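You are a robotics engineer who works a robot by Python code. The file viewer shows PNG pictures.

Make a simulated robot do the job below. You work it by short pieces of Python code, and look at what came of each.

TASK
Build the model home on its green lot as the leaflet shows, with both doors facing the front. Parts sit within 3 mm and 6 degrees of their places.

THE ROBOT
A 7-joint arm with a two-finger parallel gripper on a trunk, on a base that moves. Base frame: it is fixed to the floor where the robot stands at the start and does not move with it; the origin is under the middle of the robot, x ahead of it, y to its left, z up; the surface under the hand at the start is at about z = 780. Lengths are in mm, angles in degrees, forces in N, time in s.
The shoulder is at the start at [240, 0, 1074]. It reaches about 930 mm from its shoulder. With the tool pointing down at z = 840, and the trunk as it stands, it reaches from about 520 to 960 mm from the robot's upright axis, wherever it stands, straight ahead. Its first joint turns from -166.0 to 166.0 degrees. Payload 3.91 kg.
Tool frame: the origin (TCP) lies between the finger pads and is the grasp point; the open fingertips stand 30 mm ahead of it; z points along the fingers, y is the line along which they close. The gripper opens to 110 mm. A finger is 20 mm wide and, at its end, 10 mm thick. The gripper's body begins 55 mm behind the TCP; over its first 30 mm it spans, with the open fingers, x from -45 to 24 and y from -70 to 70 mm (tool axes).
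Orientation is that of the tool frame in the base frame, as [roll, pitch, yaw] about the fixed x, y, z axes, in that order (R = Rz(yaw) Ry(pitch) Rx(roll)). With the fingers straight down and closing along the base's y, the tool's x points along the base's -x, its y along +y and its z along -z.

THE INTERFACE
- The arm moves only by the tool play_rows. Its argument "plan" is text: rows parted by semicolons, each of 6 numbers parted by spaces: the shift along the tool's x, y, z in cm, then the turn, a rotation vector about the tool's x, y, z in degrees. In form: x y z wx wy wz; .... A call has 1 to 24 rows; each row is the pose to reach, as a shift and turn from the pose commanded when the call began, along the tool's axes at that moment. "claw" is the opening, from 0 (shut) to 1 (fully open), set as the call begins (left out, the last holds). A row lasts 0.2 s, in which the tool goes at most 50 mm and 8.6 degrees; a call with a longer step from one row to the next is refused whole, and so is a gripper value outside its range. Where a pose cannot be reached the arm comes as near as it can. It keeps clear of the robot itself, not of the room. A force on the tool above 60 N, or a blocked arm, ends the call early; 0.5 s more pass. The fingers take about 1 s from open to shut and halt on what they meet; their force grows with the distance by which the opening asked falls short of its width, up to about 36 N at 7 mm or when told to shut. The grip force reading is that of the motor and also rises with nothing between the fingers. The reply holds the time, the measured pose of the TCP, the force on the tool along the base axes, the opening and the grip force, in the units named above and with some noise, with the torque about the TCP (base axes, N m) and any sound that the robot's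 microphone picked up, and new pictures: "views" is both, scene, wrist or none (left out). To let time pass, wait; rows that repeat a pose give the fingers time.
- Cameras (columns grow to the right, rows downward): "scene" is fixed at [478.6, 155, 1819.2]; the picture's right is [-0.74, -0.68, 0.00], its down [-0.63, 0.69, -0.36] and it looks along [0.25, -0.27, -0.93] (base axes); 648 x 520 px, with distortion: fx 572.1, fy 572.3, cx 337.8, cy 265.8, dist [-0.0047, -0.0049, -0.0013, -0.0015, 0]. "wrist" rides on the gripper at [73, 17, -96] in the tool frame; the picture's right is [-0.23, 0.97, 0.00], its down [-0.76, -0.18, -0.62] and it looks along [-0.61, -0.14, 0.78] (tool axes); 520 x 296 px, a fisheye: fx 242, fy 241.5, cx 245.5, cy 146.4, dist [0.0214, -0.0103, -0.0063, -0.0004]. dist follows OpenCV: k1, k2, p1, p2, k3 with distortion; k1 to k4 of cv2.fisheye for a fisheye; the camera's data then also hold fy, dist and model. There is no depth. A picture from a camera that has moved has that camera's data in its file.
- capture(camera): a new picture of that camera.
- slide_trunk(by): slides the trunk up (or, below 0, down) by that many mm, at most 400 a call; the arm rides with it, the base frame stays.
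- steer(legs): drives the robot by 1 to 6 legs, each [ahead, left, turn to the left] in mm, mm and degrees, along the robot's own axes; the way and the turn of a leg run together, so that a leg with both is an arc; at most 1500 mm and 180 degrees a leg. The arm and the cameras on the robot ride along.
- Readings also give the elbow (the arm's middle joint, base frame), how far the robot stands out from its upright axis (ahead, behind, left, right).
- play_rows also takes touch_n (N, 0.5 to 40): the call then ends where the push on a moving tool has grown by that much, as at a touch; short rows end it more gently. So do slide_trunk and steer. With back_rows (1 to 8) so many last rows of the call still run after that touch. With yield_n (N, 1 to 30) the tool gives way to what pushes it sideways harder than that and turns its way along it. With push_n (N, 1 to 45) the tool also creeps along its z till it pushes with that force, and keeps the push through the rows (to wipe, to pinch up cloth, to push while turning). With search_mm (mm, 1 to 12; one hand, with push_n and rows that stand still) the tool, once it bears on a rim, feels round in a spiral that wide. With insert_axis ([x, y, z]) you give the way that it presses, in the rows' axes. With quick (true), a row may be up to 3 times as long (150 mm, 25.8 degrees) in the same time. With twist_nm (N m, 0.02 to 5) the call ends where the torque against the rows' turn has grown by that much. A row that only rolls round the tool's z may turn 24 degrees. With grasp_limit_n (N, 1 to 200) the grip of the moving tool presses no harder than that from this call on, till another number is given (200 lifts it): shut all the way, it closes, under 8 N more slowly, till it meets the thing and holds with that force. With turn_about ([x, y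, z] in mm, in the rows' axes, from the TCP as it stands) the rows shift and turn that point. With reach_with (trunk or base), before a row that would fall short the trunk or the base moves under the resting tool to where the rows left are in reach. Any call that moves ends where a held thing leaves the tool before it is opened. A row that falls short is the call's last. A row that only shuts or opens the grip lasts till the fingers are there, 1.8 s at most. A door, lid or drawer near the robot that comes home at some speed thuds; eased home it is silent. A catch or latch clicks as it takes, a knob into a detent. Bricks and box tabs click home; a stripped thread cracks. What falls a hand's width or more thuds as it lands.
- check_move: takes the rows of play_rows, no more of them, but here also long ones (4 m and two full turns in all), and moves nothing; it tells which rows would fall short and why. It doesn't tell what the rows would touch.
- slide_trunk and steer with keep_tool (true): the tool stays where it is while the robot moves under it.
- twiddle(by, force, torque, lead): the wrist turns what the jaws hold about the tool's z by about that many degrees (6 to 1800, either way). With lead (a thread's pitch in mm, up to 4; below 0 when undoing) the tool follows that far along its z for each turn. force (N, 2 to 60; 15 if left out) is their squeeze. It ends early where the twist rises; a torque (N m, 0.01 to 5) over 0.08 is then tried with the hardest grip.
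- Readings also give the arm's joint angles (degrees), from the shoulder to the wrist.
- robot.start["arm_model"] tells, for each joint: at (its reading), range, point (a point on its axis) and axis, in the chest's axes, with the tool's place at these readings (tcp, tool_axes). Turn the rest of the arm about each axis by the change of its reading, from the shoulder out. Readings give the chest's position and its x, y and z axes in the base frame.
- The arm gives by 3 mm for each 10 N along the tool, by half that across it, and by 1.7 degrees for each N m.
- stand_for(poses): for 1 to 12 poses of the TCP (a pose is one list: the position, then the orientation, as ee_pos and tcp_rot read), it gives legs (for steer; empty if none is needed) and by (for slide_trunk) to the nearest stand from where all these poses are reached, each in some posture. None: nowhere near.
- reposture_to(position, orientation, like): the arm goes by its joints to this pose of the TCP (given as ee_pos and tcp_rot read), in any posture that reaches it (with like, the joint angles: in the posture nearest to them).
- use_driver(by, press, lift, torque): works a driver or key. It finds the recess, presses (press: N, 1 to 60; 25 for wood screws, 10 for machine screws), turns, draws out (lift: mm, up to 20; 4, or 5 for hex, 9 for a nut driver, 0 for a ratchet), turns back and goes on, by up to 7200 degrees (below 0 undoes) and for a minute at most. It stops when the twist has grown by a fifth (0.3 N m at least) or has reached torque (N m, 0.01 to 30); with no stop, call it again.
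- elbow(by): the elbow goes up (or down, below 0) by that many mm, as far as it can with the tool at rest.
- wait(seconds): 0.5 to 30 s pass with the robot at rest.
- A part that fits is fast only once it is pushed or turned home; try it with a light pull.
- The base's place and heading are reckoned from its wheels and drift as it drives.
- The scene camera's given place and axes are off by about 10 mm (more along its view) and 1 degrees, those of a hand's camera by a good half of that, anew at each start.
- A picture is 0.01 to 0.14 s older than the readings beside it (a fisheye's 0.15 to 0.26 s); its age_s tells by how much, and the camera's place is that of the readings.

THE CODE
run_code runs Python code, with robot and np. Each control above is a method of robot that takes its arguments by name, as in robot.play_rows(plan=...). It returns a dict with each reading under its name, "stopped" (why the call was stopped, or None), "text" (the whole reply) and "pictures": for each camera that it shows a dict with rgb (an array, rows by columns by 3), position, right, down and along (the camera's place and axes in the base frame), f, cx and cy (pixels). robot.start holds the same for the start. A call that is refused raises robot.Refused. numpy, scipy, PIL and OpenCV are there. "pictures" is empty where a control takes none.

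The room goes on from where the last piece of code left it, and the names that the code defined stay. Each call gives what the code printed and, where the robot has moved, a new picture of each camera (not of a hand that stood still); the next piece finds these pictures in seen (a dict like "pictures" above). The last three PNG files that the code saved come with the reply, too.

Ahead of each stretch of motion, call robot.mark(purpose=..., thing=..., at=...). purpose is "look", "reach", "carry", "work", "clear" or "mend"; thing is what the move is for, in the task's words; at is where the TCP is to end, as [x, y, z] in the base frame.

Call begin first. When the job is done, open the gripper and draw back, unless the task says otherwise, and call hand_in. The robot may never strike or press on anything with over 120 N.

Request:
begin()

```text
The code runs in /workdir/runs/start0.
t: 0.0
ee_pos: [589.4, 225.8, 1038.8]
tcp_rot: [180.0, 0.1, -180.0]
ft_force: [-0.2, 0.1, 0.4]
wrist_torque: [0.0, -0.01, 0.01]
gripper_width: 109.9
finger_force: 0.0
joint angles: [-89.4, 95.2, 66.9, 114.3, 75.2, 108.6, 151.6]
elbow: [276.0, 360.2, 1121.2]
trunk travel left (down, up): [-589.0, 93.0]
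robot x, y, heading: [-1.0, 0.0, 0.0]
stands out: [639.0, 340.0, 423.0, 340.0]
chest position: [139.6, -0.6, 1074.4]
chest axes: [[1.0, 0.0, 0.0], [0.0, 1.0, 0.0], [0.0, 0.0, 1.0]]
at 0 s; pictures: scene, wrist
```

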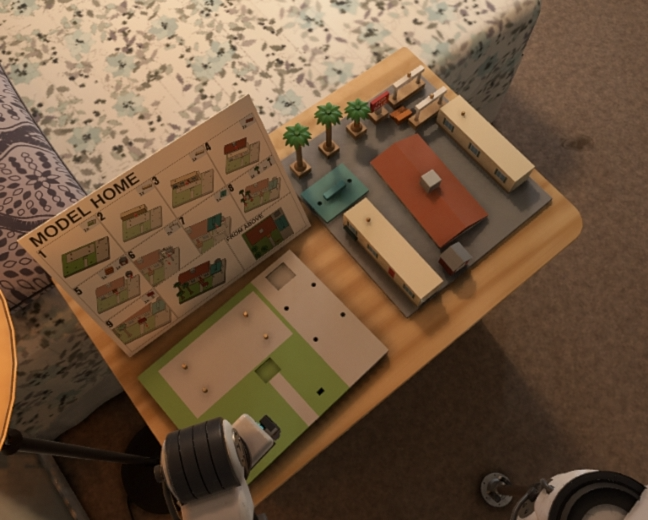

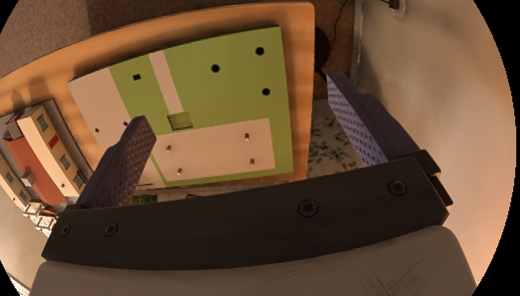

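```python
from PIL import Image
import cv2, json
print(robot.start.keys())
print(robot.start['arm_model'])
P=robot.start['pictures']
for k,v in P.items():
    print(k,{a:b for a,b in v.items() if a!='rgb'})
def crop(img,box,s,name):
    im=Image.fromarray(img).crop(box)
    im=im.resize((int(im.width*s),int(im.height*s)),Image.BICUBIC); im.save(name)
r=robot.capture(camera='scene')
print(r.keys())
fr=[robot.capture(camera='scene')['pictures']['scene']['rgb'].astype(float) for i in range(12)]
S0=np.mean(fr,0)
print(np.std(fr,0).mean())
S0u=np.clip(255*(S0/255)**0.8,0,255).astype(np.uint8)
crop(S0u,(10,80,320,370),4,'a.png')
crop(S0u,(270,40,590,330),4,'b.png')
crop(S0u,(120,230,410,500),4,'c.png')
```

```text
dict_keys(['stopped', 'text', 't', 'ee_pos', 'tcp_rot', 'ft_force', 'wrist_torque', 'gripper_width', 'finger_force', 'joint angles', 'elbow', 'trunk travel left (down, up)', 'robot x, y, heading', 'stands out', 'chest position', 'chest axes', 'pictures', 'arm_model'])
{'at': [-89.43, 95.17, 66.93, 114.31, 75.16, 108.58, 151.63], 'range': [[-164.0, 164.0], [-66.0, 124.0], [-147.0, 147.0], [2.0, 147.0], [-164.0, 164.0], [-115.0, 115.0], [-172.0, 172.0]], 'point': [[100.0, 0.0, 100.0], [100.0, 0.0, 0.0], [101.1, 107.6, 9.7], [136.0, 357.0, 46.2], [245.8, 336.4, 91.5], [449.9, 226.1, 169.4], [449.9, 226.1, 99.4]], 'axis': [[0.0, 0.0, -1.0], [1.0, -0.0099, 0.0], [0.0099, 0.9959, 0.0901], [0.3927, 0.079, -0.9163], [0.834, -0.4505, 0.3186], [0.4753, 0.8798, 0.0], [0.0, 0.0, -1.0]], 'slides': [False, False, False, False, False, False, False], 'tcp': [449.9, 226.1, -35.6], 'tool_axes': [[-1.0, 0.0002, 0.0], [0.0002, 1.0, 0.0], [0.0, 0.0, -1.0]]}
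scene {'position': array([ 478.6,  155. , 1819.2]), 'right': array([-0.7376, -0.6753,  0.    ]), 'down': array([-0.6293,  0.6873, -0.3629]), 'along': array([ 0.2451, -0.2677, -0.9318]), 'f': 572.1, 'cx': 337.8, 'cy': 265.8, 'fy': 572.3, 'dist': array([-0.0047, -0.0049, -0.0013, -0.0015,  0.    ]), 'model': 'radial', 'age_s': 0.027}
wrist {'position': array([ 517. ,  243.7, 1134.5]), 'right': array([ 0.228 ,  0.9737, -0.001 ]), 'down': array([ 0.7603, -0.1773,  0.625 ]), 'along': array([ 0.6084, -0.1432, -0.7807]), 'f': 242.0, 'cx': 245.5, 'cy': 146.4, 'fy': 241.5, 'dist': array([ 0.0214, -0.0103, -0.0063, -0.0004]), 'model': 'fisheye', 'age_s': 0.204}
dict_keys(['stopped', 'text', 'taken', 'pictures'])
0.7243345736562756
at 0 s; pictures: a.png, b.png, c.png
```

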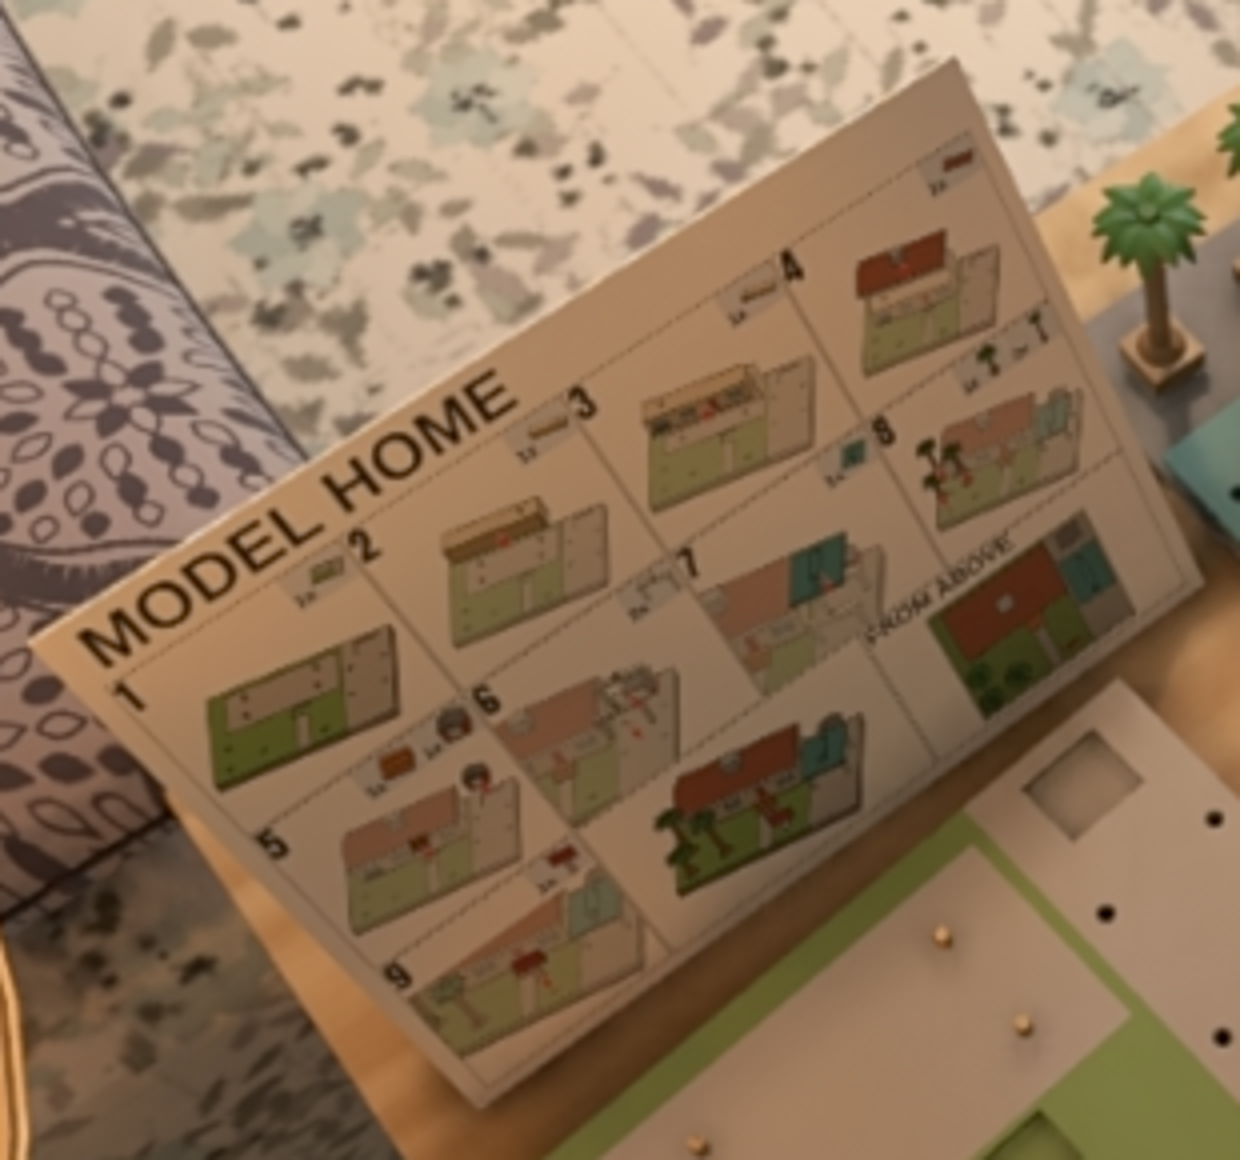

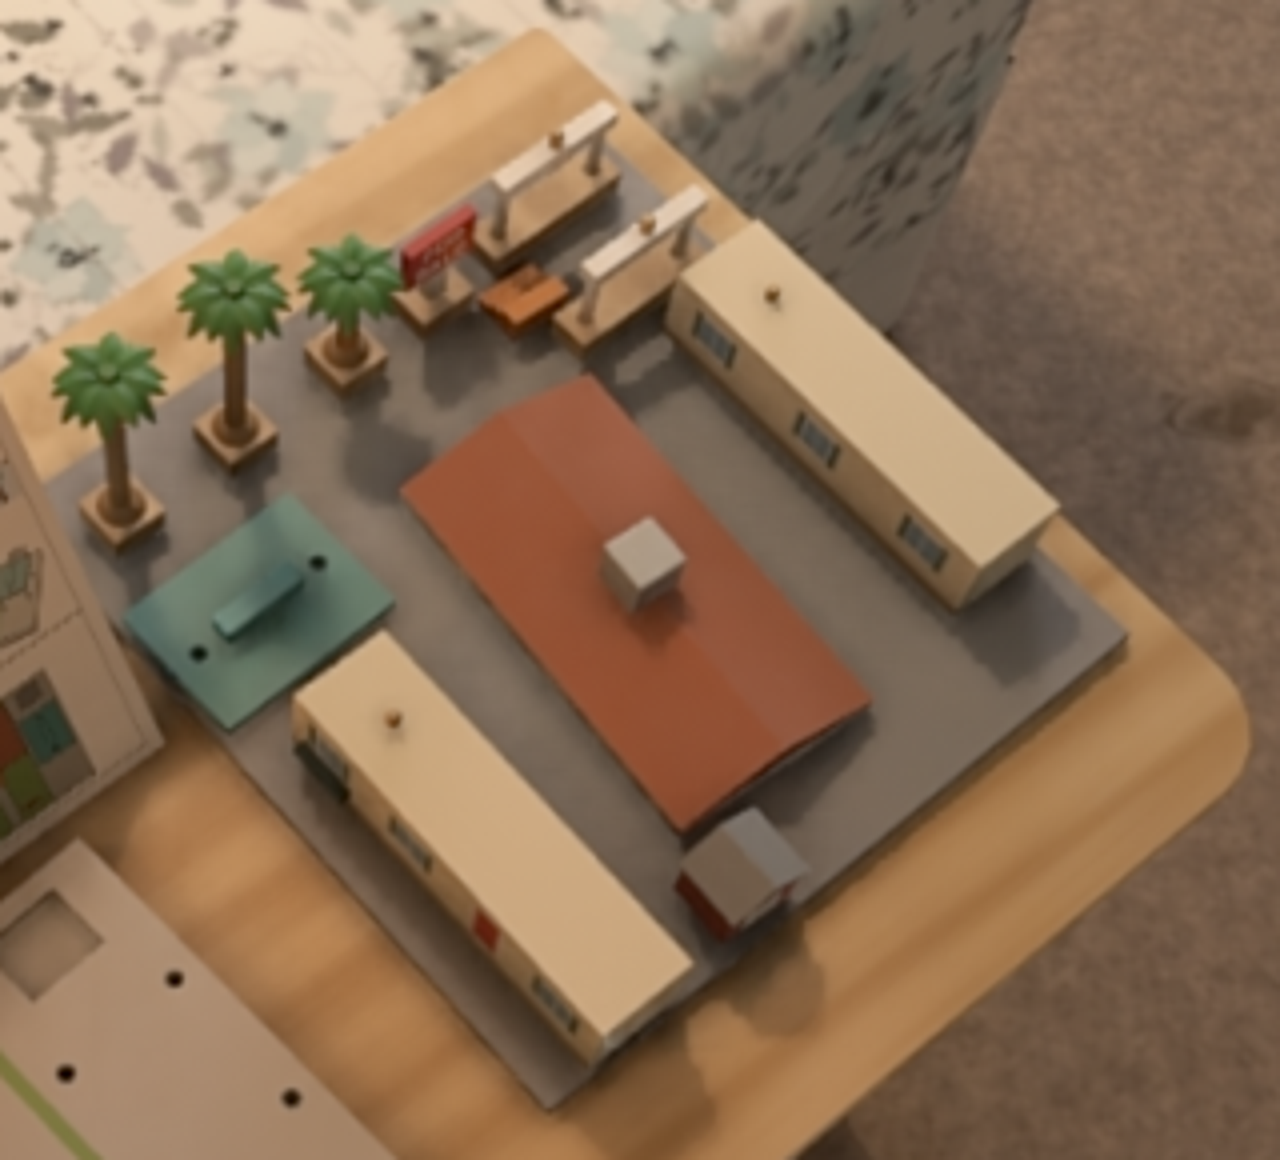

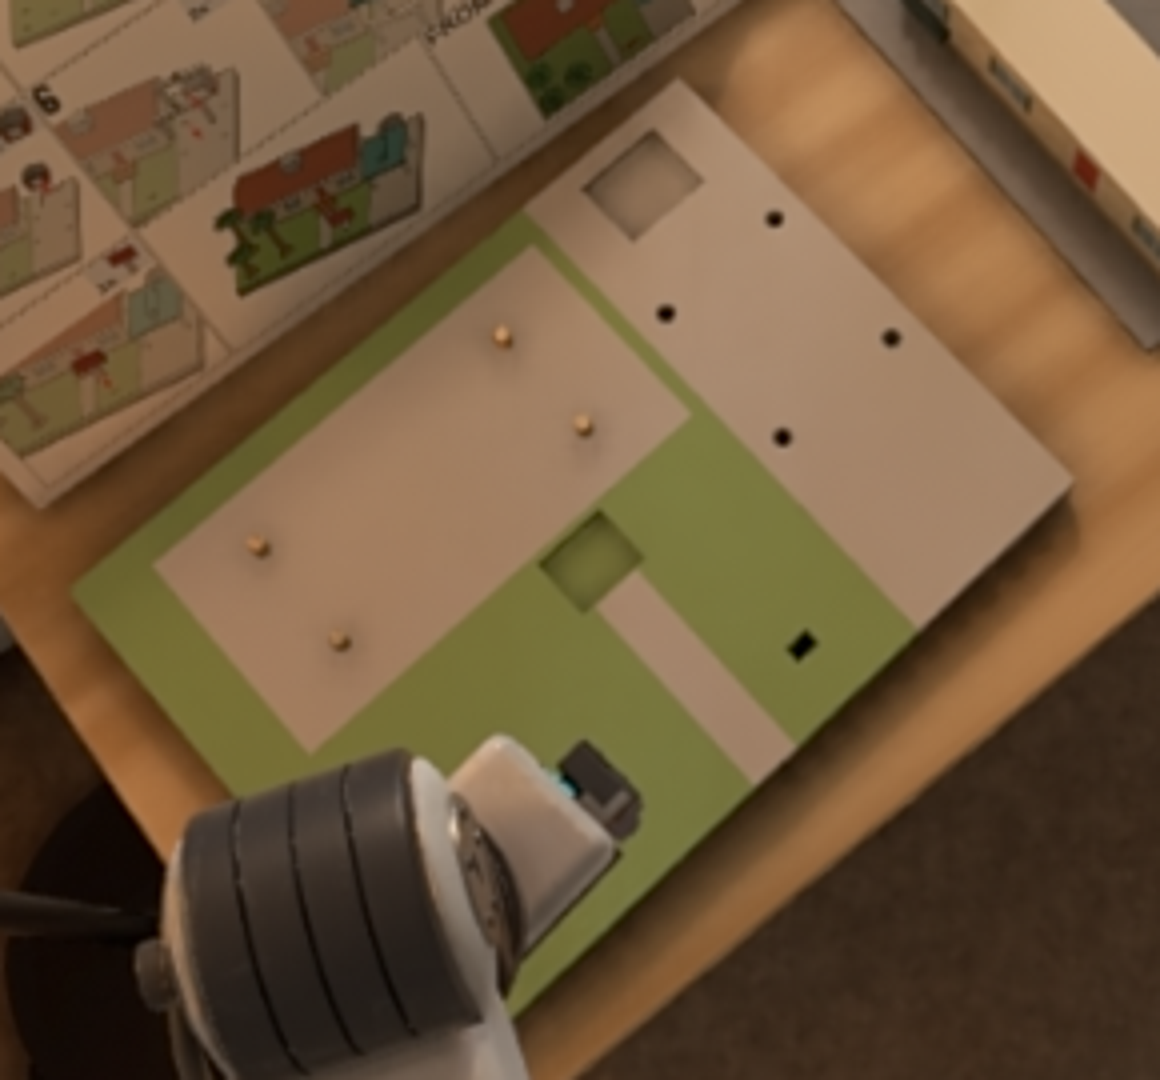

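```python
from scipy.spatial.transform import Rotation as Rot
from PIL import ImageDraw
np.set_printoptions(precision=2,suppress=True,linewidth=150)
def camR(c):
    R=np.array([c['right'],c['down'],c['along']],float).T
    u,s,vt=np.linalg.svd(R); return u@vt
def Kmat(c): return np.array([[c['f'],0,c['cx']],[0,c['fy'],c['cy']],[0,0,1.]])
def proj(c,X):
    X=np.asarray(X,float); sh=X.shape[:-1]
    Y=(X.reshape(-1,3)-c['position'])@camR(c)
    d=np.array(c['dist'])
    if c['model']=='fisheye':
        r=np.hypot(Y[:,0],Y[:,1])+1e-12; th=np.arctan2(r,Y[:,2])
        td=th*(1+d[0]*th**2+d[1]*th**4+d[2]*th**6+d[3]*th**8)
        td=np.where(th>1.4,10,td)
        x=Y[:,0]/r*td; y=Y[:,1]/r*td
    else:
        a=Y[:,0]/Y[:,2]; b=Y[:,1]/Y[:,2]; r2=a*a+b*b
        k=1+d[0]*r2+d[1]*r2**2+d[4]*r2**3
        x=a*k+2*d[2]*a*b+d[3]*(r2+2*a*a); y=b*k+d[2]*(r2+2*b*b)+2*d[3]*a*b
    return np.stack([x*c['f']+c['cx'],y*c['fy']+c['cy']],-1).reshape(sh+(2,))
def ray(c,uv):
    uv=np.asarray(uv,float).reshape(-1,1,2)
    if c['model']=='fisheye': n=cv2.fisheye.undistortPoints(uv,Kmat(c),np.array(c['dist'],float))
    else: n=cv2.undistortPoints(uv,Kmat(c),np.array(c['dist'],float))
    n=np.c_[n.reshape(-1,2),np.ones(len(n))]@camR(c).T
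    return n/np.linalg.norm(n,axis=1,keepdims=True)
def onz(c,uv,z):
    d=ray(c,uv); t=(np.asarray(z,float)-c['position'][2])/d[:,2]
    return np.squeeze(c['position']+d*t[:,None])
def ortho(c,img,z,xr,yr,s,name=None,grid=50):
    # up = +x, left=+y
    xs=np.arange(xr[1],xr[0],-1/s); ys=np.arange(yr[1],yr[0],-1/s)
    X,Y=np.meshgrid(xs,ys,indexing='ij')
    uv=proj(c,np.stack([X,Y,np.full_like(X,z)],-1)).astype(np.float32)
    o=cv2.remap(img,uv[...,0],uv[...,1],cv2.INTER_CUBIC)
    im=Image.fromarray(o); d=ImageDraw.Draw(im,'RGBA')
    if grid:
        for x in range(int(np.ceil(xr[0]/grid)*grid),int(xr[1])+1,grid):
            v=(xr[1]-x)*s; d.line([(0,v),(im.width,v)],fill=(0,255,255,70)); d.text((2,v),str(x),fill=(255,255,0))
        for y in range(int(np.ceil(yr[0]/grid)*grid),int(yr[1])+1,grid):
            u=(yr[1]-y)*s; d.line([(u,0),(u,im.height)],fill=(0,255,255,70)); d.text((u+2,2),str(y),fill=(255,255,0))
    if name: im.save(name)
    return o
SC=dict(P['scene']); 
W0=dict(P['wrist'])
W0['rgb']=np.mean([robot.capture(camera='wrist')['pictures']['wrist']['rgb'].astype(float) for i in range(6)],0).astype(np.uint8)
ortho(SC,S0u,780,(450,1000),(-520,400),1.6,'a.png')
src=np.float32([[30,640],[955,58],[1203,583],[482,1106]])/4+np.float32([10,80])-0.375
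H=cv2.getPerspectiveTransform(src,np.float32([[0,0],[1800,0],[1800,1200],[0,1200]]))
L=cv2.warpPerspective(S0.astype(np.float32),H,(1800,1200),flags=cv2.INTER_LANCZOS4)
L=L/np.percentile(L.reshape(-1,3),90,axis=0)*235
L=L+0.8*(L-cv2.GaussianBlur(L,(0,0),7))
Image.fromarray(np.clip(L,0,255).astype(np.uint8)).save('b.png')
crop(W0['rgb'],(0,0,400,230),4,'c.png')
```

```text
at 0 s; pictures: a.png, b.png, c.png
```

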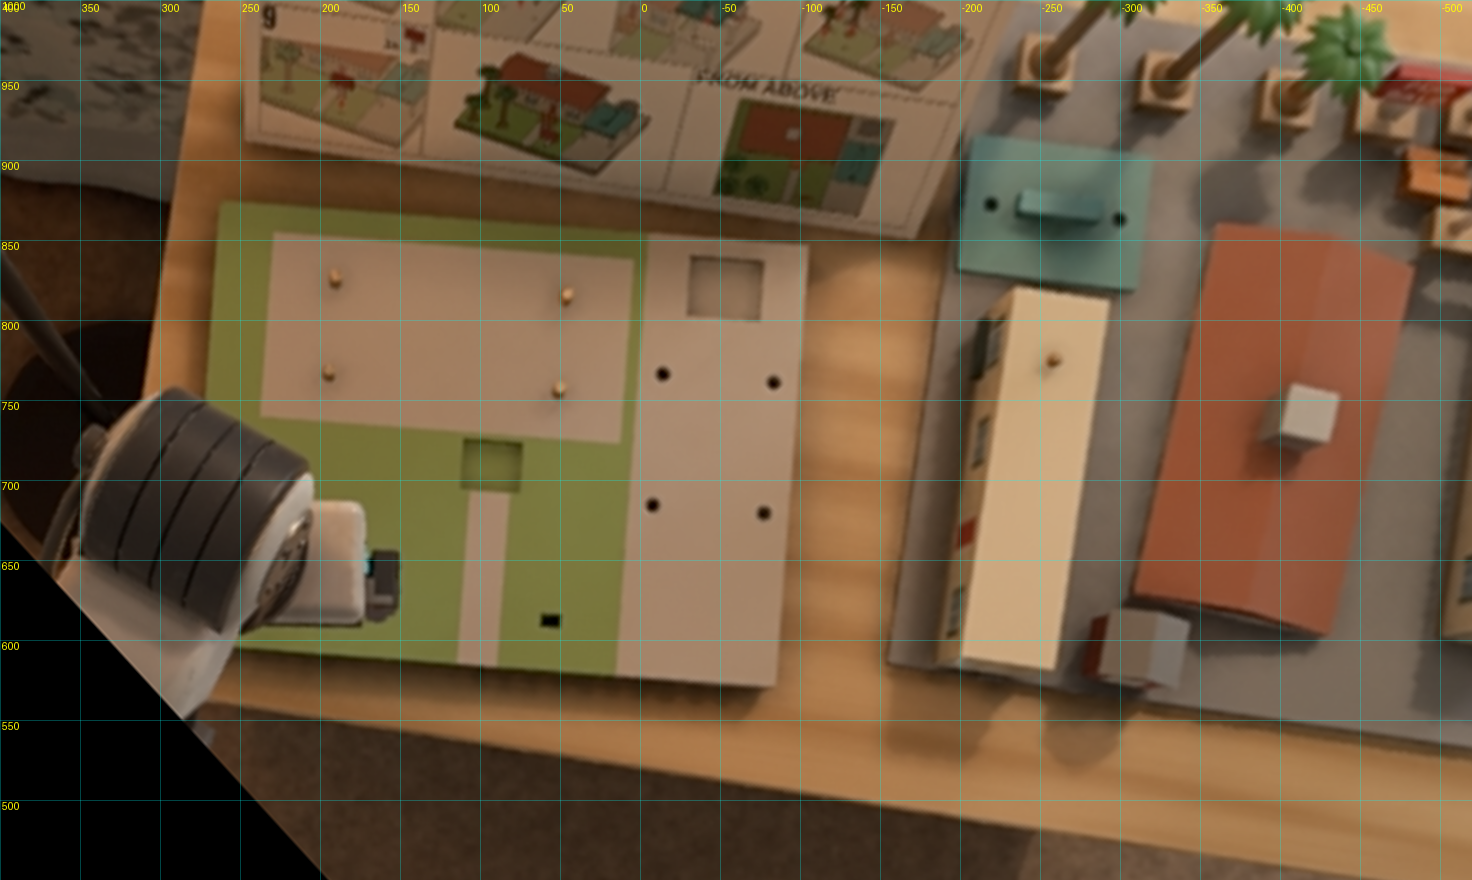

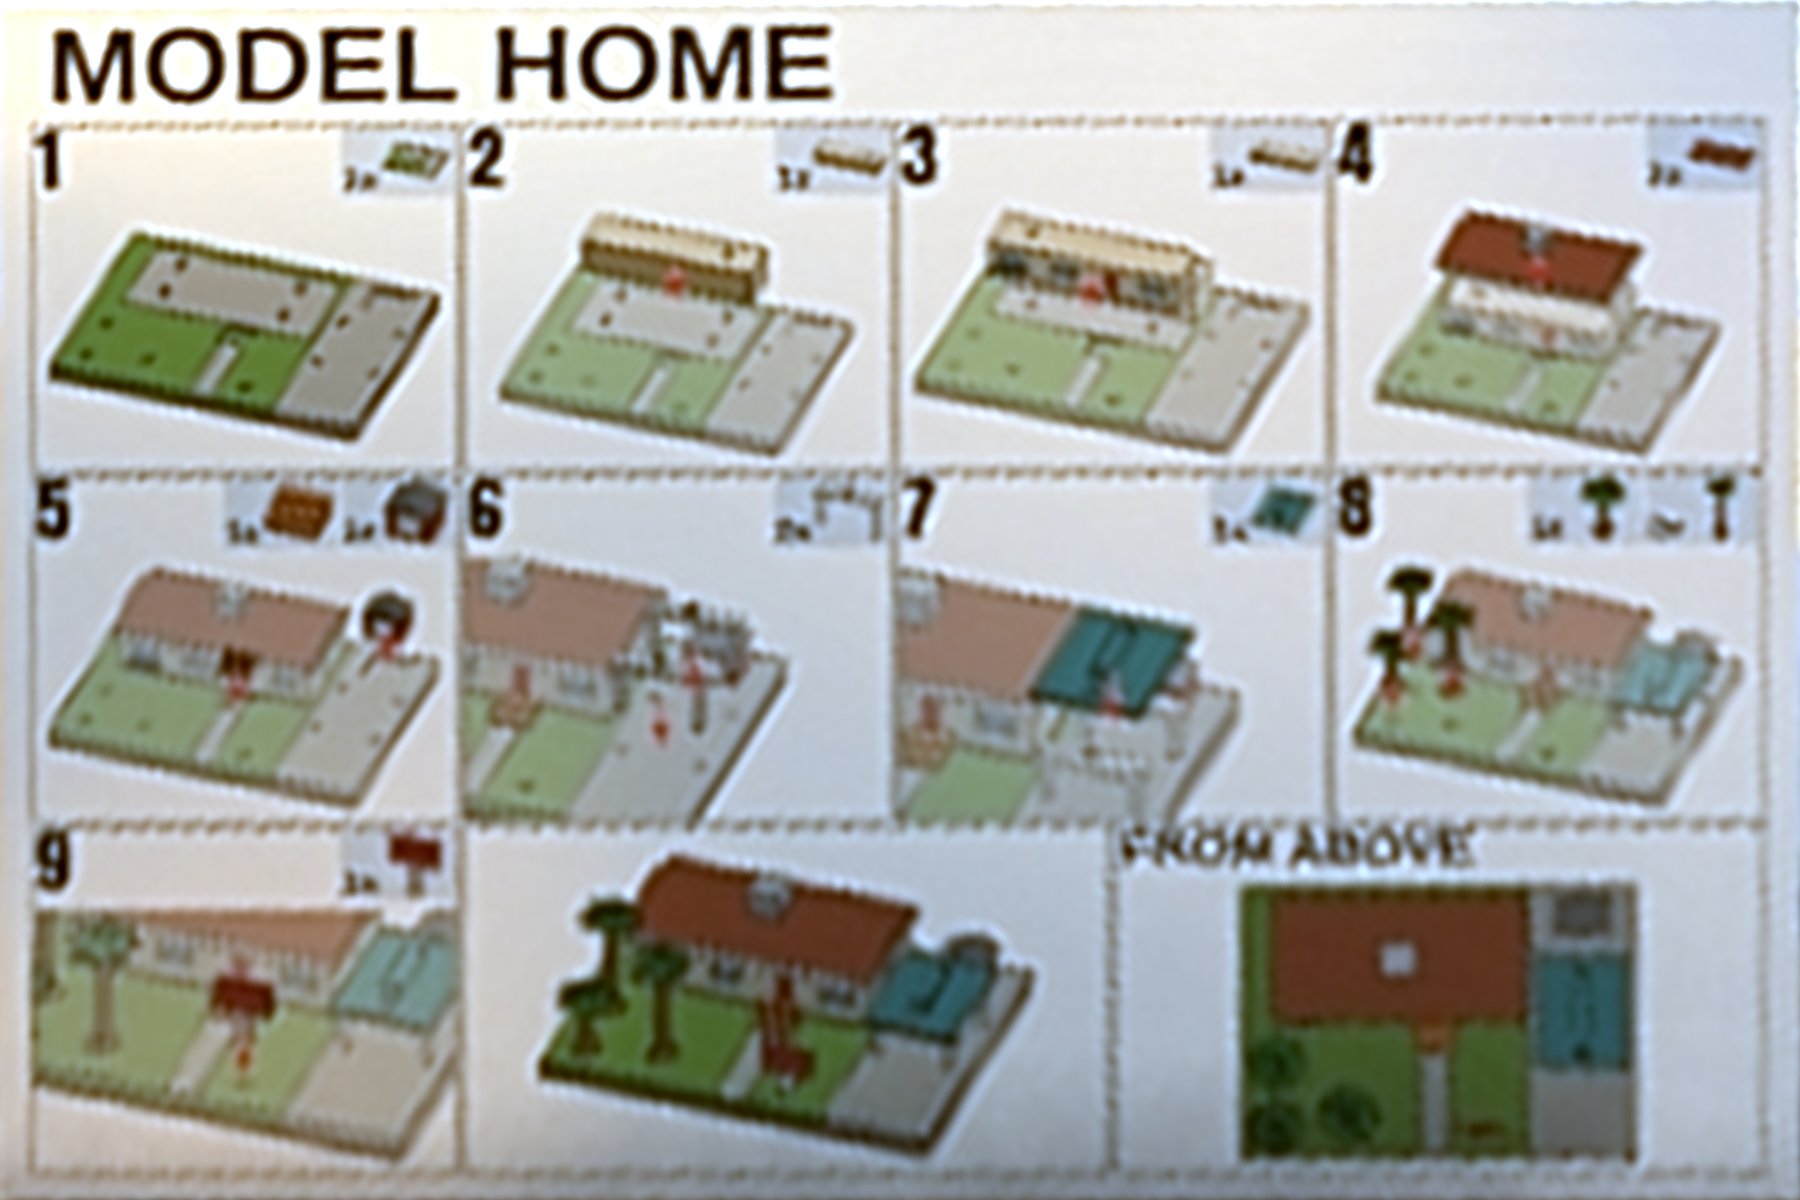

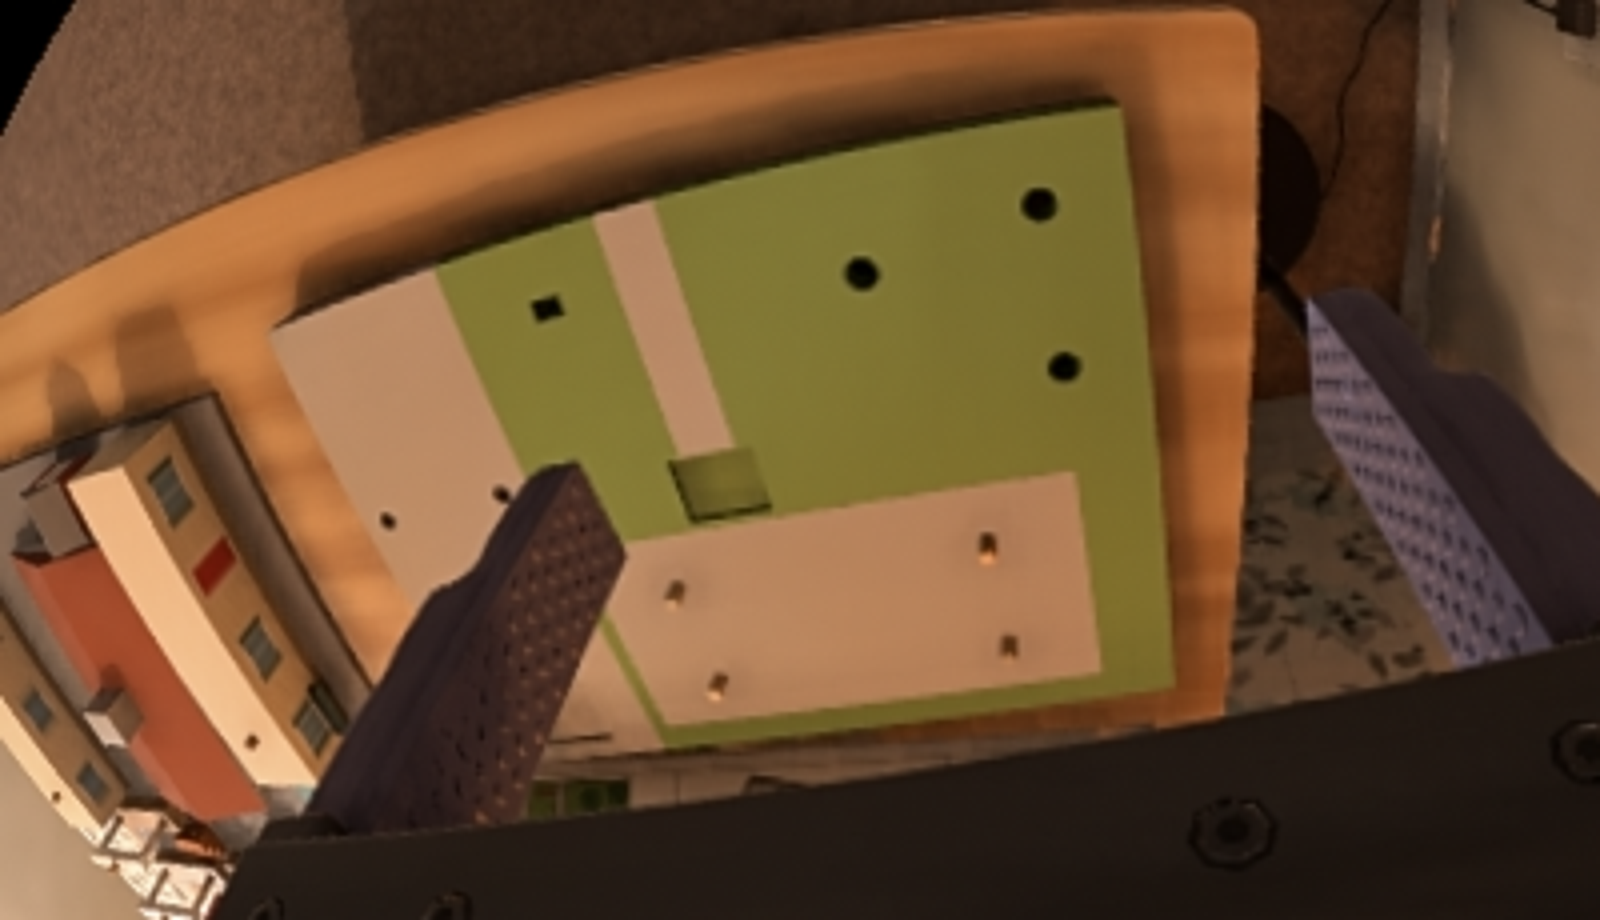

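```python
ortho(SC,S0u,785,(480,1120),(-720,-130),2.2,'a.png')
def tri(obs):
    A=np.zeros((3,3)); b=np.zeros(3)
    for c,uv in obs:
        d=ray(c,uv)[0]; M=np.eye(3)-np.outer(d,d); A+=M; b+=M@c['position']
    X=np.linalg.solve(A,b)
    return X,[np.round(proj(c,X)-np.array(uv),1) for c,uv in obs]
def cs(u,v,o,s=4): return np.array([(u+.5)/s-.5+o[0],(v+.5)/s-.5+o[1]])
pairs={'sign':((801,645),(547,308)),'FRcorner':((1073,482),(272,331)),'BL':((72,592),(1175,687)),'hFR':((891,338),(388,521)),'hFL':((782,437),(501,494)),'padFL':((311,753),(1075,472)),'padBL':((153,567),(1101,672)),'padBR':((534,245),(668,724))}
for k,(a,b) in pairs.items():
    print(k,*tri([(SC,cs(*a,(120,230))),(W0,cs(*b,(0,0)))]))
for k,(a,b) in {'tray':((550,1105),(215,395)),'fh1':((605,1040),(128,466)),'fh2':((693,965),(68,482)),'peg':((394,718),(251,741))}.items():
    print(k,*tri([(SC,cs(*a,(270,40))),(W0,cs(*b,(0,0)))]))
crop(S0u,(340,55,470,150),10,'b.png')
crop(S0u,(400,210,500,310),10,'c.png')
```

```text
sign [603.97  58.39 814.91] [array([2.2, 1.2]), array([1.6, 2.3])]
FRcorner [566.11 -75.19 813.79] [array([0.8, 0.7]), array([0.5, 0.9])]
BL [867.22 260.1  793.32] [array([ 0.1, -0.1]), array([ 0.1, -0. ])]
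hFR [670.32 -70.55 813.53] [array([1.4, 0.6]), array([1. , 1.1])]
hFL [674.77  -4.09 812.24] [array([2. , 0.7]), array([1.5, 1.5])]
padFL [737.94 234.05 785.03] [array([ 1.3, -0.7]), array([1.4, 0.2])]
padBL [848.71 226.7  793.08] [array([ 0.9, -0.6]), array([0.9, 0.1])]
padBR [826.15   6.25 805.78] [array([ 1.2, -0. ]), array([1. , 0.5])]
tray [ 583.96 -153.12  793.64] [array([0.7, 0.5]), array([0.4, 0.7])]
fh1 [ 581.84 -176.84  846.18] [array([-0.2, -0.2]), array([-0.1, -0.2])]
fh2 [ 573.9  -230.22  848.8 ] [array([0.2, 0.1]), array([0.1, 0.2])]
peg [ 753.76 -231.33  850.66] [array([0.5, 0.2]), array([0.3, 0.3])]
at 0 s; pictures: a.png, b.png, c.png
```

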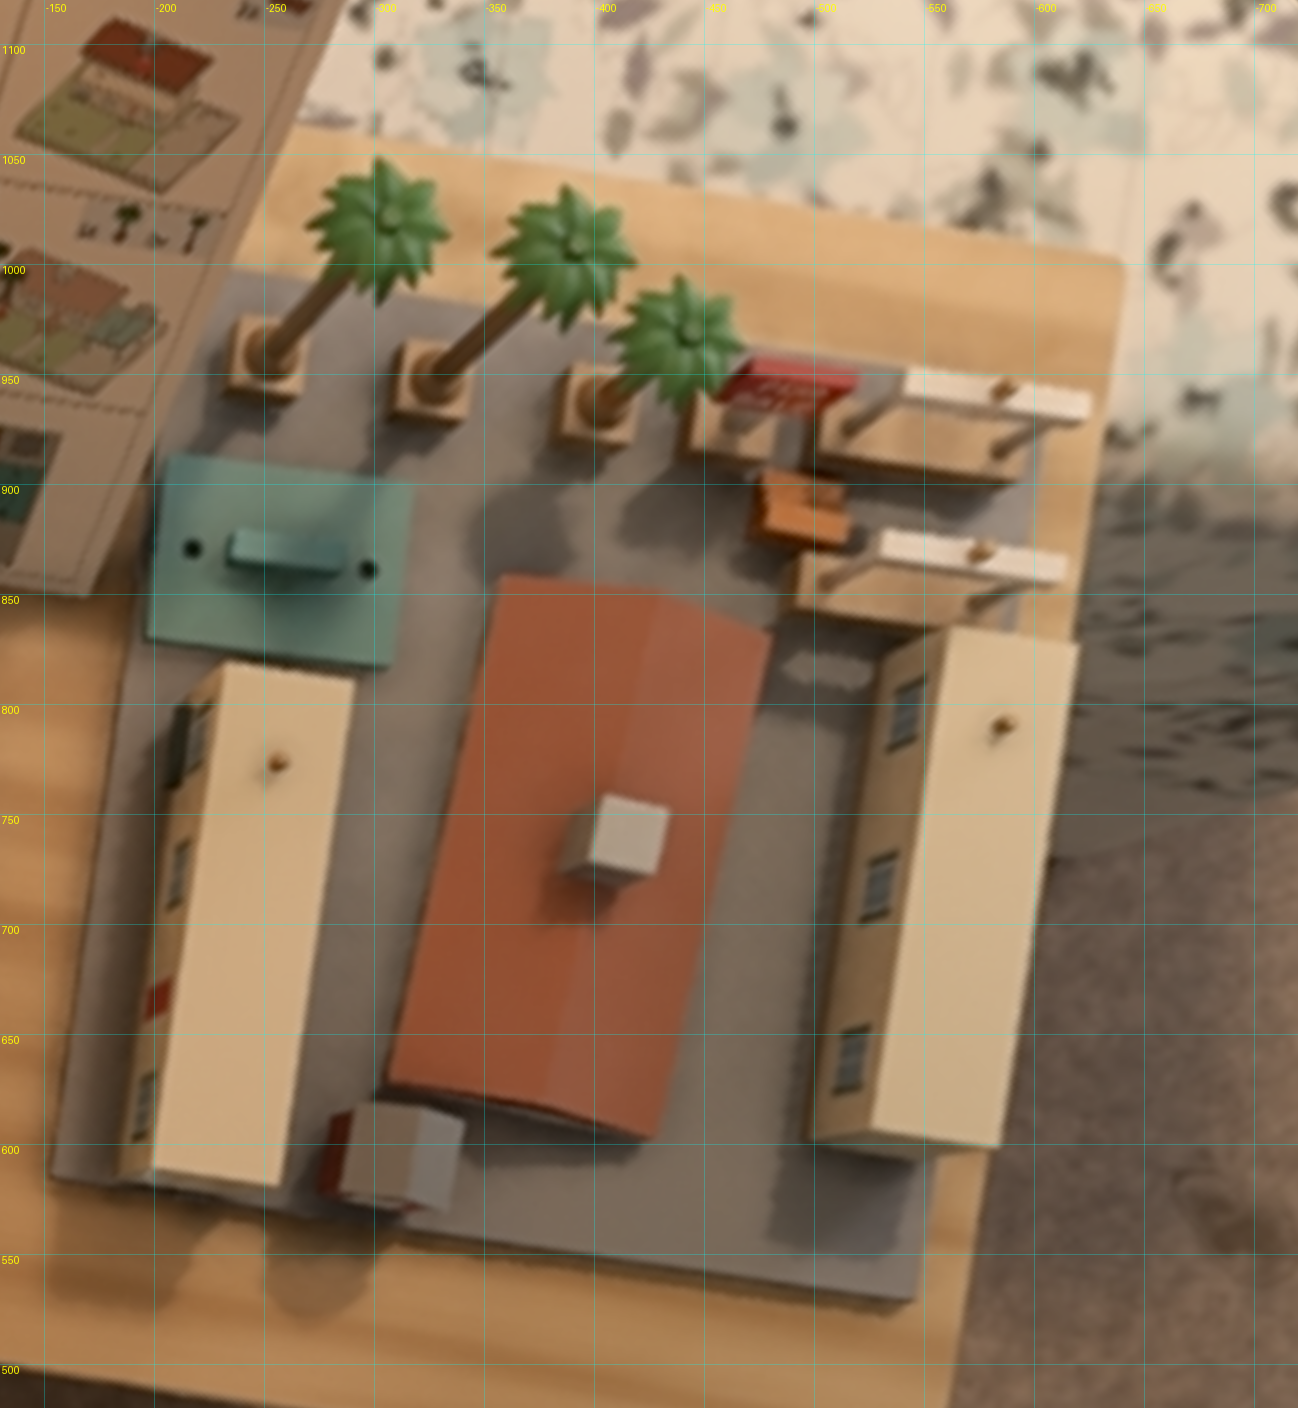

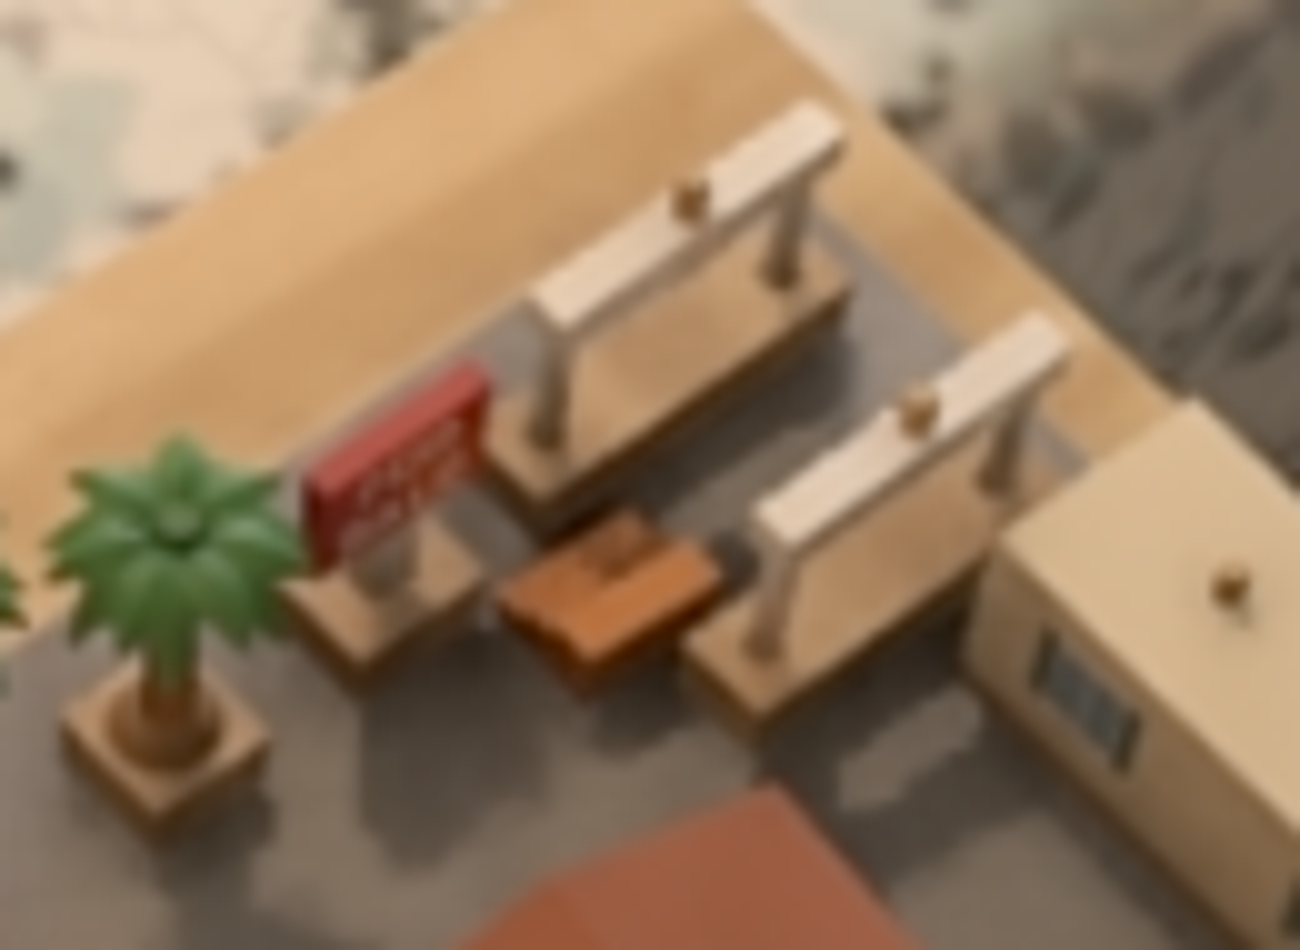

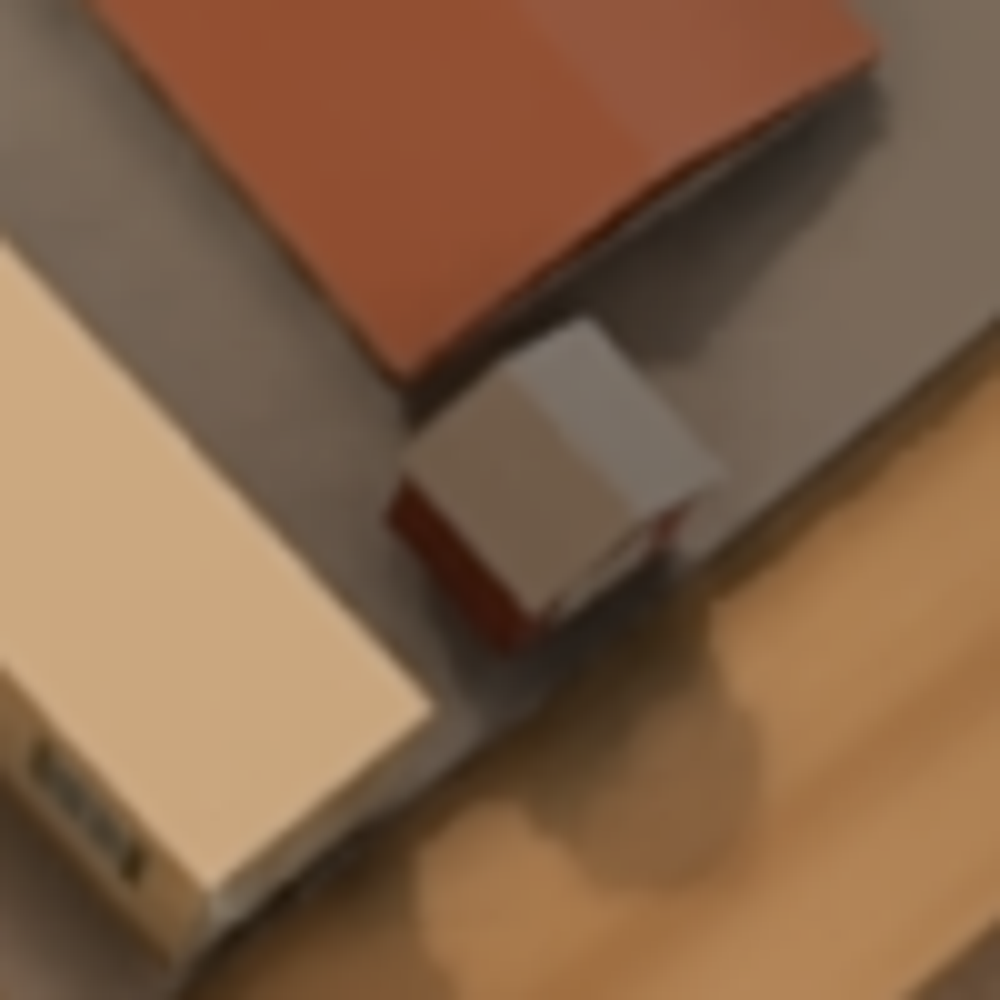

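```python
AM=robot.start['arm_model']
def fk(q):
    R=np.eye(3); t=np.zeros(3); pts=[]
    for i in range(7):
        a=np.array(AM['axis'][i]); p=np.array(AM['point'][i])
        Ri=Rot.from_rotvec(a/np.linalg.norm(a)*np.radians(q[i]-AM['at'][i])).as_matrix()
        pts.append(R@p+t)
        t=R@(p-Ri@p)+t; R=R@Ri
    return R@np.array(AM['tcp'])+t, R@np.array(AM['tool_axes']).T, np.array(pts)
R0=np.diag([-1.,1,-1])
def Rz(a): return Rot.from_euler('z',a,degrees=True).as_matrix()
def Rpsi(psi,tilt=0): # tilt>0: fingers lean away from the camera side (towards -tool x)
    return Rz(psi)@R0@Rot.from_euler('y',-tilt,degrees=True).as_matrix()
def rpy(R): return list(Rot.from_matrix(R).as_euler('xyz',degrees=True))
def Rof(e): return Rot.from_euler('xyz',e,degrees=True).as_matrix()
for n,uv,z in [('backhalf',(865,405),845),('fronthalf',(495,835),845),('chim',(645,552),835),('shed',(745,865),825),('steps',(525,298),803),('fr1',(553,145),850),('fr2',(645,230),850),('carp',(260,603),812),('p1',(120,512),803),('p2',(235,428),803),('p3',(345,352),803),('sign',(433,292),803)]:
    print(n,onz(SC,cs(*uv,(270,40)),z))
# leaflet
from scipy.optimize import least_squares
def lf(p):
    o=np.array([p[0],p[1],785]); u=Rz(p[2])@[0,-1,0]; v=Rz(p[2])@[np.cos(np.radians(p[3])),0,np.sin(np.radians(p[3]))]
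    return np.array([o+v*p[5],o+v*p[5]+u*p[4],o+u*p[4],o])
s=least_squares(lambda p:(proj(SC,lf(p))-src).ravel(),[900,250,-8,45,420,300]); print(s.x,s.fun); print(lf(s.x))
poses=[[700,-530,850]+rpy(Rpsi(172)),[815,120,870]+rpy(Rpsi(86)),[590,-295,840]+rpy(Rpsi(82)),[908,-535,865]+rpy(Rpsi(82)),[705,92,835]+rpy(Rpsi(-4)),[950,-245,910]+rpy(Rpsi(82)),[620,255,900]+rpy(Rpsi(82))]
print(robot.stand_for(poses=[[float(x) for x in p] for p in poses])['text'])
```

```text
backhalf [ 697.15 -522.31  845.  ]
fronthalf [ 682.32 -219.78  845.  ]
chim [ 727.96 -388.28  835.  ]
shed [ 589.85 -295.18  825.  ]
steps [ 880.34 -482.56  803.  ]
fr1 [ 912.58 -536.03  850.  ]
fr2 [ 843.24 -526.73  850.  ]
carp [ 856.91 -248.88  812.  ]
p1 [ 948.47 -242.88  803.  ]
p2 [ 939.2  -319.25  803.  ]
p3 [ 928.23 -392.56  803.  ]
sign [ 918.89 -452.38  803.  ]
[911.51 244.69  -8.69  60.37 418.25 300.09] [ 0.17  0.34 -0.24 -0.34  0.32  0.38 -0.23 -0.4 ]
[[1058.15  222.26 1045.86]
 [ 994.92 -191.18 1045.86]
 [ 848.28 -168.75  785.  ]
 [ 911.51  244.69  785.  ]]
legs: [[150.0, -225.0, 0.0]]
by: -200.0
at 0 s; pictures: scene, wrist
```

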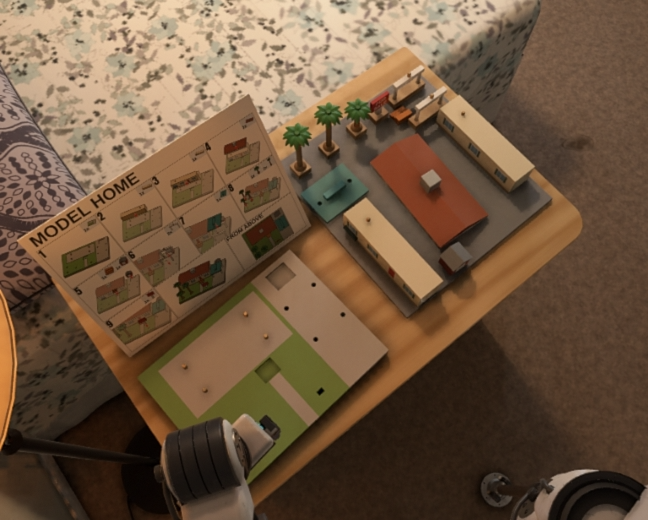

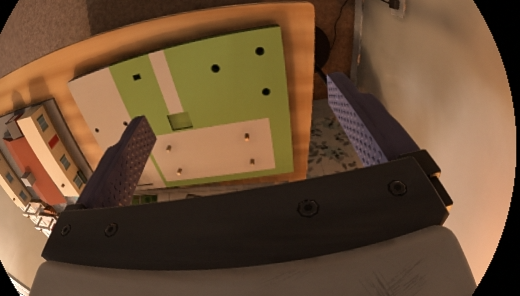

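```python
RNG=np.array(AM['range'])
def ik(p,R,chest,q0,elb=40,Rc=np.eye(3)):
    pl=Rc.T@(np.array(p)-chest); Rl=Rc.T@R
    def f(q):
        t,Rq,pts=fk(q)
        return np.r_[t-pl,300*Rot.from_matrix(Rq@Rl.T).as_rotvec(),0.01*(pts[3][2]-elb)]
    s=least_squares(f,q0); return s.x,np.abs(s.fun[:6]).max()
key={'bh':([697,-522,850],172),'bhP':([815,120,870],86),'fh':([682,-220,870],-8),'fhUp':([682,-220,980],-8),'shed':([590,-295,835],82),'shed0':([590,-295,835],-8),'shedUp':([600,-285,950],82),'shedP':([815,-50,835],86),'st':([880,-482,825],172),'stP':([705,92,835],-4),'fr1':([912,-536,870],82),'cp':([857,-249,830],82),'cpP':([720,-40,900],-4),'palm':([948,-243,910],82),'palmP':([620,255,900],82)}
for base in [(110,-150),(120,-130),(100,-170)]:
    print(base)
    for k,(p,psi) in key.items():
        ch=np.array([139.6+base[0],base[1],1074.4])
        a=np.degrees(np.arctan2(p[1]-ch[1],p[0]-ch[0]-100))
        q0=np.array([-a-45,95,80,100,85,100,151-psi+(a-45+28)])
        q,e=ik(p,Rpsi(psi),ch,q0); print('  ',k,q.round(0),round(e,2))
```

```text
(110, -150)
   bh [ -3.  97.  99. 102.  85.  80. -90.] 0.0
   bhP [-77.  97.  96.  95.  84.  83.  77.] 0.0
   fh [-56.  97.  93. 135.  87.  83. 109.] 0.0
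   fhUp [-54.  95.  72. 132.  75. 100. 108.] 0.0
   shed [-40.  97. 100. 145.  94.  78.  -7.] 0.0
   shed0 [-40.  97. 100. 145.  94.  78.  83.] 0.0
   shedUp [-44.  95.  75. 143.  75.  95.  -2.] 0.0
   shedP [-65.  97. 101. 109.  86.  78.  52.] 0.0
   st [ -1.  98. 109.  71.  76.  75. -58.] 0.0
   stP [-92.  97. 100. 118.  88.  78. 159.] 0.0
   fr1 [ 11.  98. 107.  50.  72.  82.  40.] 0.0
   cp [-37.  98. 102. 100.  84.  77.  37.] 0.0
   cpP [-80.  96.  88. 126.  84.  88. 138.] 0.0
   palm [-30.  97.  92.  77.  83.  89.  51.] 0.0
   palmP [-110.   96.   90.  106.   84.   88.  101.] 0.0
(120, -130)
   bh [  0.  97.  99. 100.  84.  80. -91.] 0.0
   bhP [-78.  97.  96.  99.  84.  83.  73.] 0.0
   fh [-52.  97.  93. 136.  87.  83. 105.] 0.0
   fhUp [-51.  95.  72. 133.  74. 100. 104.] 0.0
   shed [-36.  97. 100. 145.  94.  78. -11.] 0.0
   shed0 [-36.  97. 100. 145.  94.  78.  79.] 0.0
   shedUp [-39.  95.  75. 143.  75.  95.  -7.] 0.0
   shedP [-65.  97. 100. 111.  87.  78.  48.] 0.0
   st [  1.  98. 109.  70.  75.  75. -60.] 0.0
   stP [-93.  97. 100. 122.  89.  78. 156.] 0.0
   fr1 [ 13.  98. 108.  48.  72.  82.  39.] 0.0
   cp [-36.  98. 102. 101.  85.  77.  34.] 0.0
   cpP [-79.  96.  88. 129.  84.  88. 134.] 0.0
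   palm [-29.  97.  92.  79.  83.  89.  48.] 0.0
   palmP [-112.   96.   90.  111.   84.   88.   99.] 0.0
(100, -170)
   bh [ -6.  97.  99. 103.  85.  80. -88.] 0.0
   bhP [-76.  97.  97.  91.  83.  83.  81.] 0.0
   fh [-59.  97.  93. 134.  87.  83. 113.] 0.0
   fhUp [-57.  95.  73. 131.  75. 100. 112.] 0.0
   shed [-45.  97. 100. 145.  94.  78.  -2.] 0.0
   shed0 [-45.  97. 100. 145.  94.  78.  88.] 0.0
   shedUp [-48.  95.  75. 143.  75.  95.   2.] 0.0
   shedP [-66.  97. 101. 106.  86.  78.  55.] 0.0
   st [ -4.  98. 109.  71.  76.  75. -57.] 0.0
   stP [-92.  97. 100. 114.  87.  78. 162.] 0.0
   fr1 [  8.  98. 107.  51.  73.  82.  41.] 0.0
   cp [-39.  98. 102.  98.  84.  77.  40.] 0.0
   cpP [-81.  96.  88. 123.  84.  88. 141.] 0.0
   palm [-31.  97.  92.  75.  83.  89.  54.] 0.0
   palmP [-107.   96.   91.  102.   84.   88.  104.] 0.0
at 0 s; pictures: none, as the robot has not moved
```

```python
ST=robot.start
def show(r):
    print('t',r['t'],'pos',r['ee_pos'],'rot',r['tcp_rot'],'F',r['ft_force'],'T',r['wrist_torque'],'w',r['gripper_width'],'ff',r['finger_force'],'\n q',r['joint angles'],'chest',r['chest position'],'base',r['robot x, y, heading'],'stopped',r['stopped'])
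    ex=[k for k in r if k not in robot.start]
    for k in ex: print(' ',k,r[k])
V={}
def snap(name,n=4,scene=True):
    fr=[robot.capture(camera='wrist')['pictures']['wrist'] for i in range(n)]
    c=dict(fr[-1]); c['rgb']=np.mean([f['rgb'].astype(float) for f in fr[1:]],0).round().astype(np.uint8)
    c['p']=np.array(ST['ee_pos'],float); c['R']=Rof(ST['tcp_rot']); c['w']=ST['gripper_width']
    c['all']=[(f['position'],camR(f)) for f in fr]
    if scene:
        fs=[robot.capture(camera='scene')['pictures']['scene'] for i in range(3)]
        c['scene']=np.mean([f['rgb'].astype(float) for f in fs],0).round().astype(np.uint8)
        c['scpos']=fs[0]['position']
    V[name]=c; return c
snap('start')
robot.mark(purpose='reach',thing='back half of the house',at=[694,86,1039])
ST=robot.steer(legs=[[105,-140,0]]); print(ST['text'])
c=snap('v1')
print(c['scpos'])
for n in ['start','v1']:
    c=V[n]
    for p,R in c['all']: print(c['R'].T@(p-c['p']),Rot.from_matrix(c['R'].T@R).as_rotvec(degrees=True))
```

```text
t: 2.0
ee_pos: [693.3, 86.5, 1039.7]
tcp_rot: [180.0, 0.1, -179.9]
ft_force: [0.2, -0.2, 0.5]
wrist_torque: [0.01, 0.02, -0.02]
gripper_width: 109.9
finger_force: 0.1
joint angles: [-89.4, 95.2, 66.9, 114.3, 75.2, 108.6, 151.6]
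elbow: [379.1, 214.2, 1121.2]
trunk travel left (down, up): [-589.0, 93.0]
robot x, y, heading: [103.1, -141.0, 0.2]
stands out: [639.0, 340.0, 423.0, 340.0]
chest position: [243.0, -140.1, 1074.7]
chest axes: [[1.0, 0.0018, 0.0], [-0.0018, 1.0, 0.0003], [0.0, -0.0003, 1.0]]
[ 478.6  155.  1819.2]
[ 72.23  17.9  -95.83] [-27.35 -34.63  98.76]
[ 72.23  17.9  -95.83] [-27.35 -34.63  98.76]
[ 72.23  17.9  -95.83] [-27.35 -34.63  98.76]
[ 72.23  17.9  -95.83] [-27.35 -34.63  98.76]
[ 73.    17.63 -95.43] [-27.4  -34.36  98.86]
[ 73.    17.63 -95.43] [-27.4  -34.36  98.86]
[ 73.    17.63 -95.43] [-27.4  -34.36  98.86]
[ 73.    17.63 -95.43] [-27.4  -34.36  98.86]
at 2 s; pictures: scene, wrist
```

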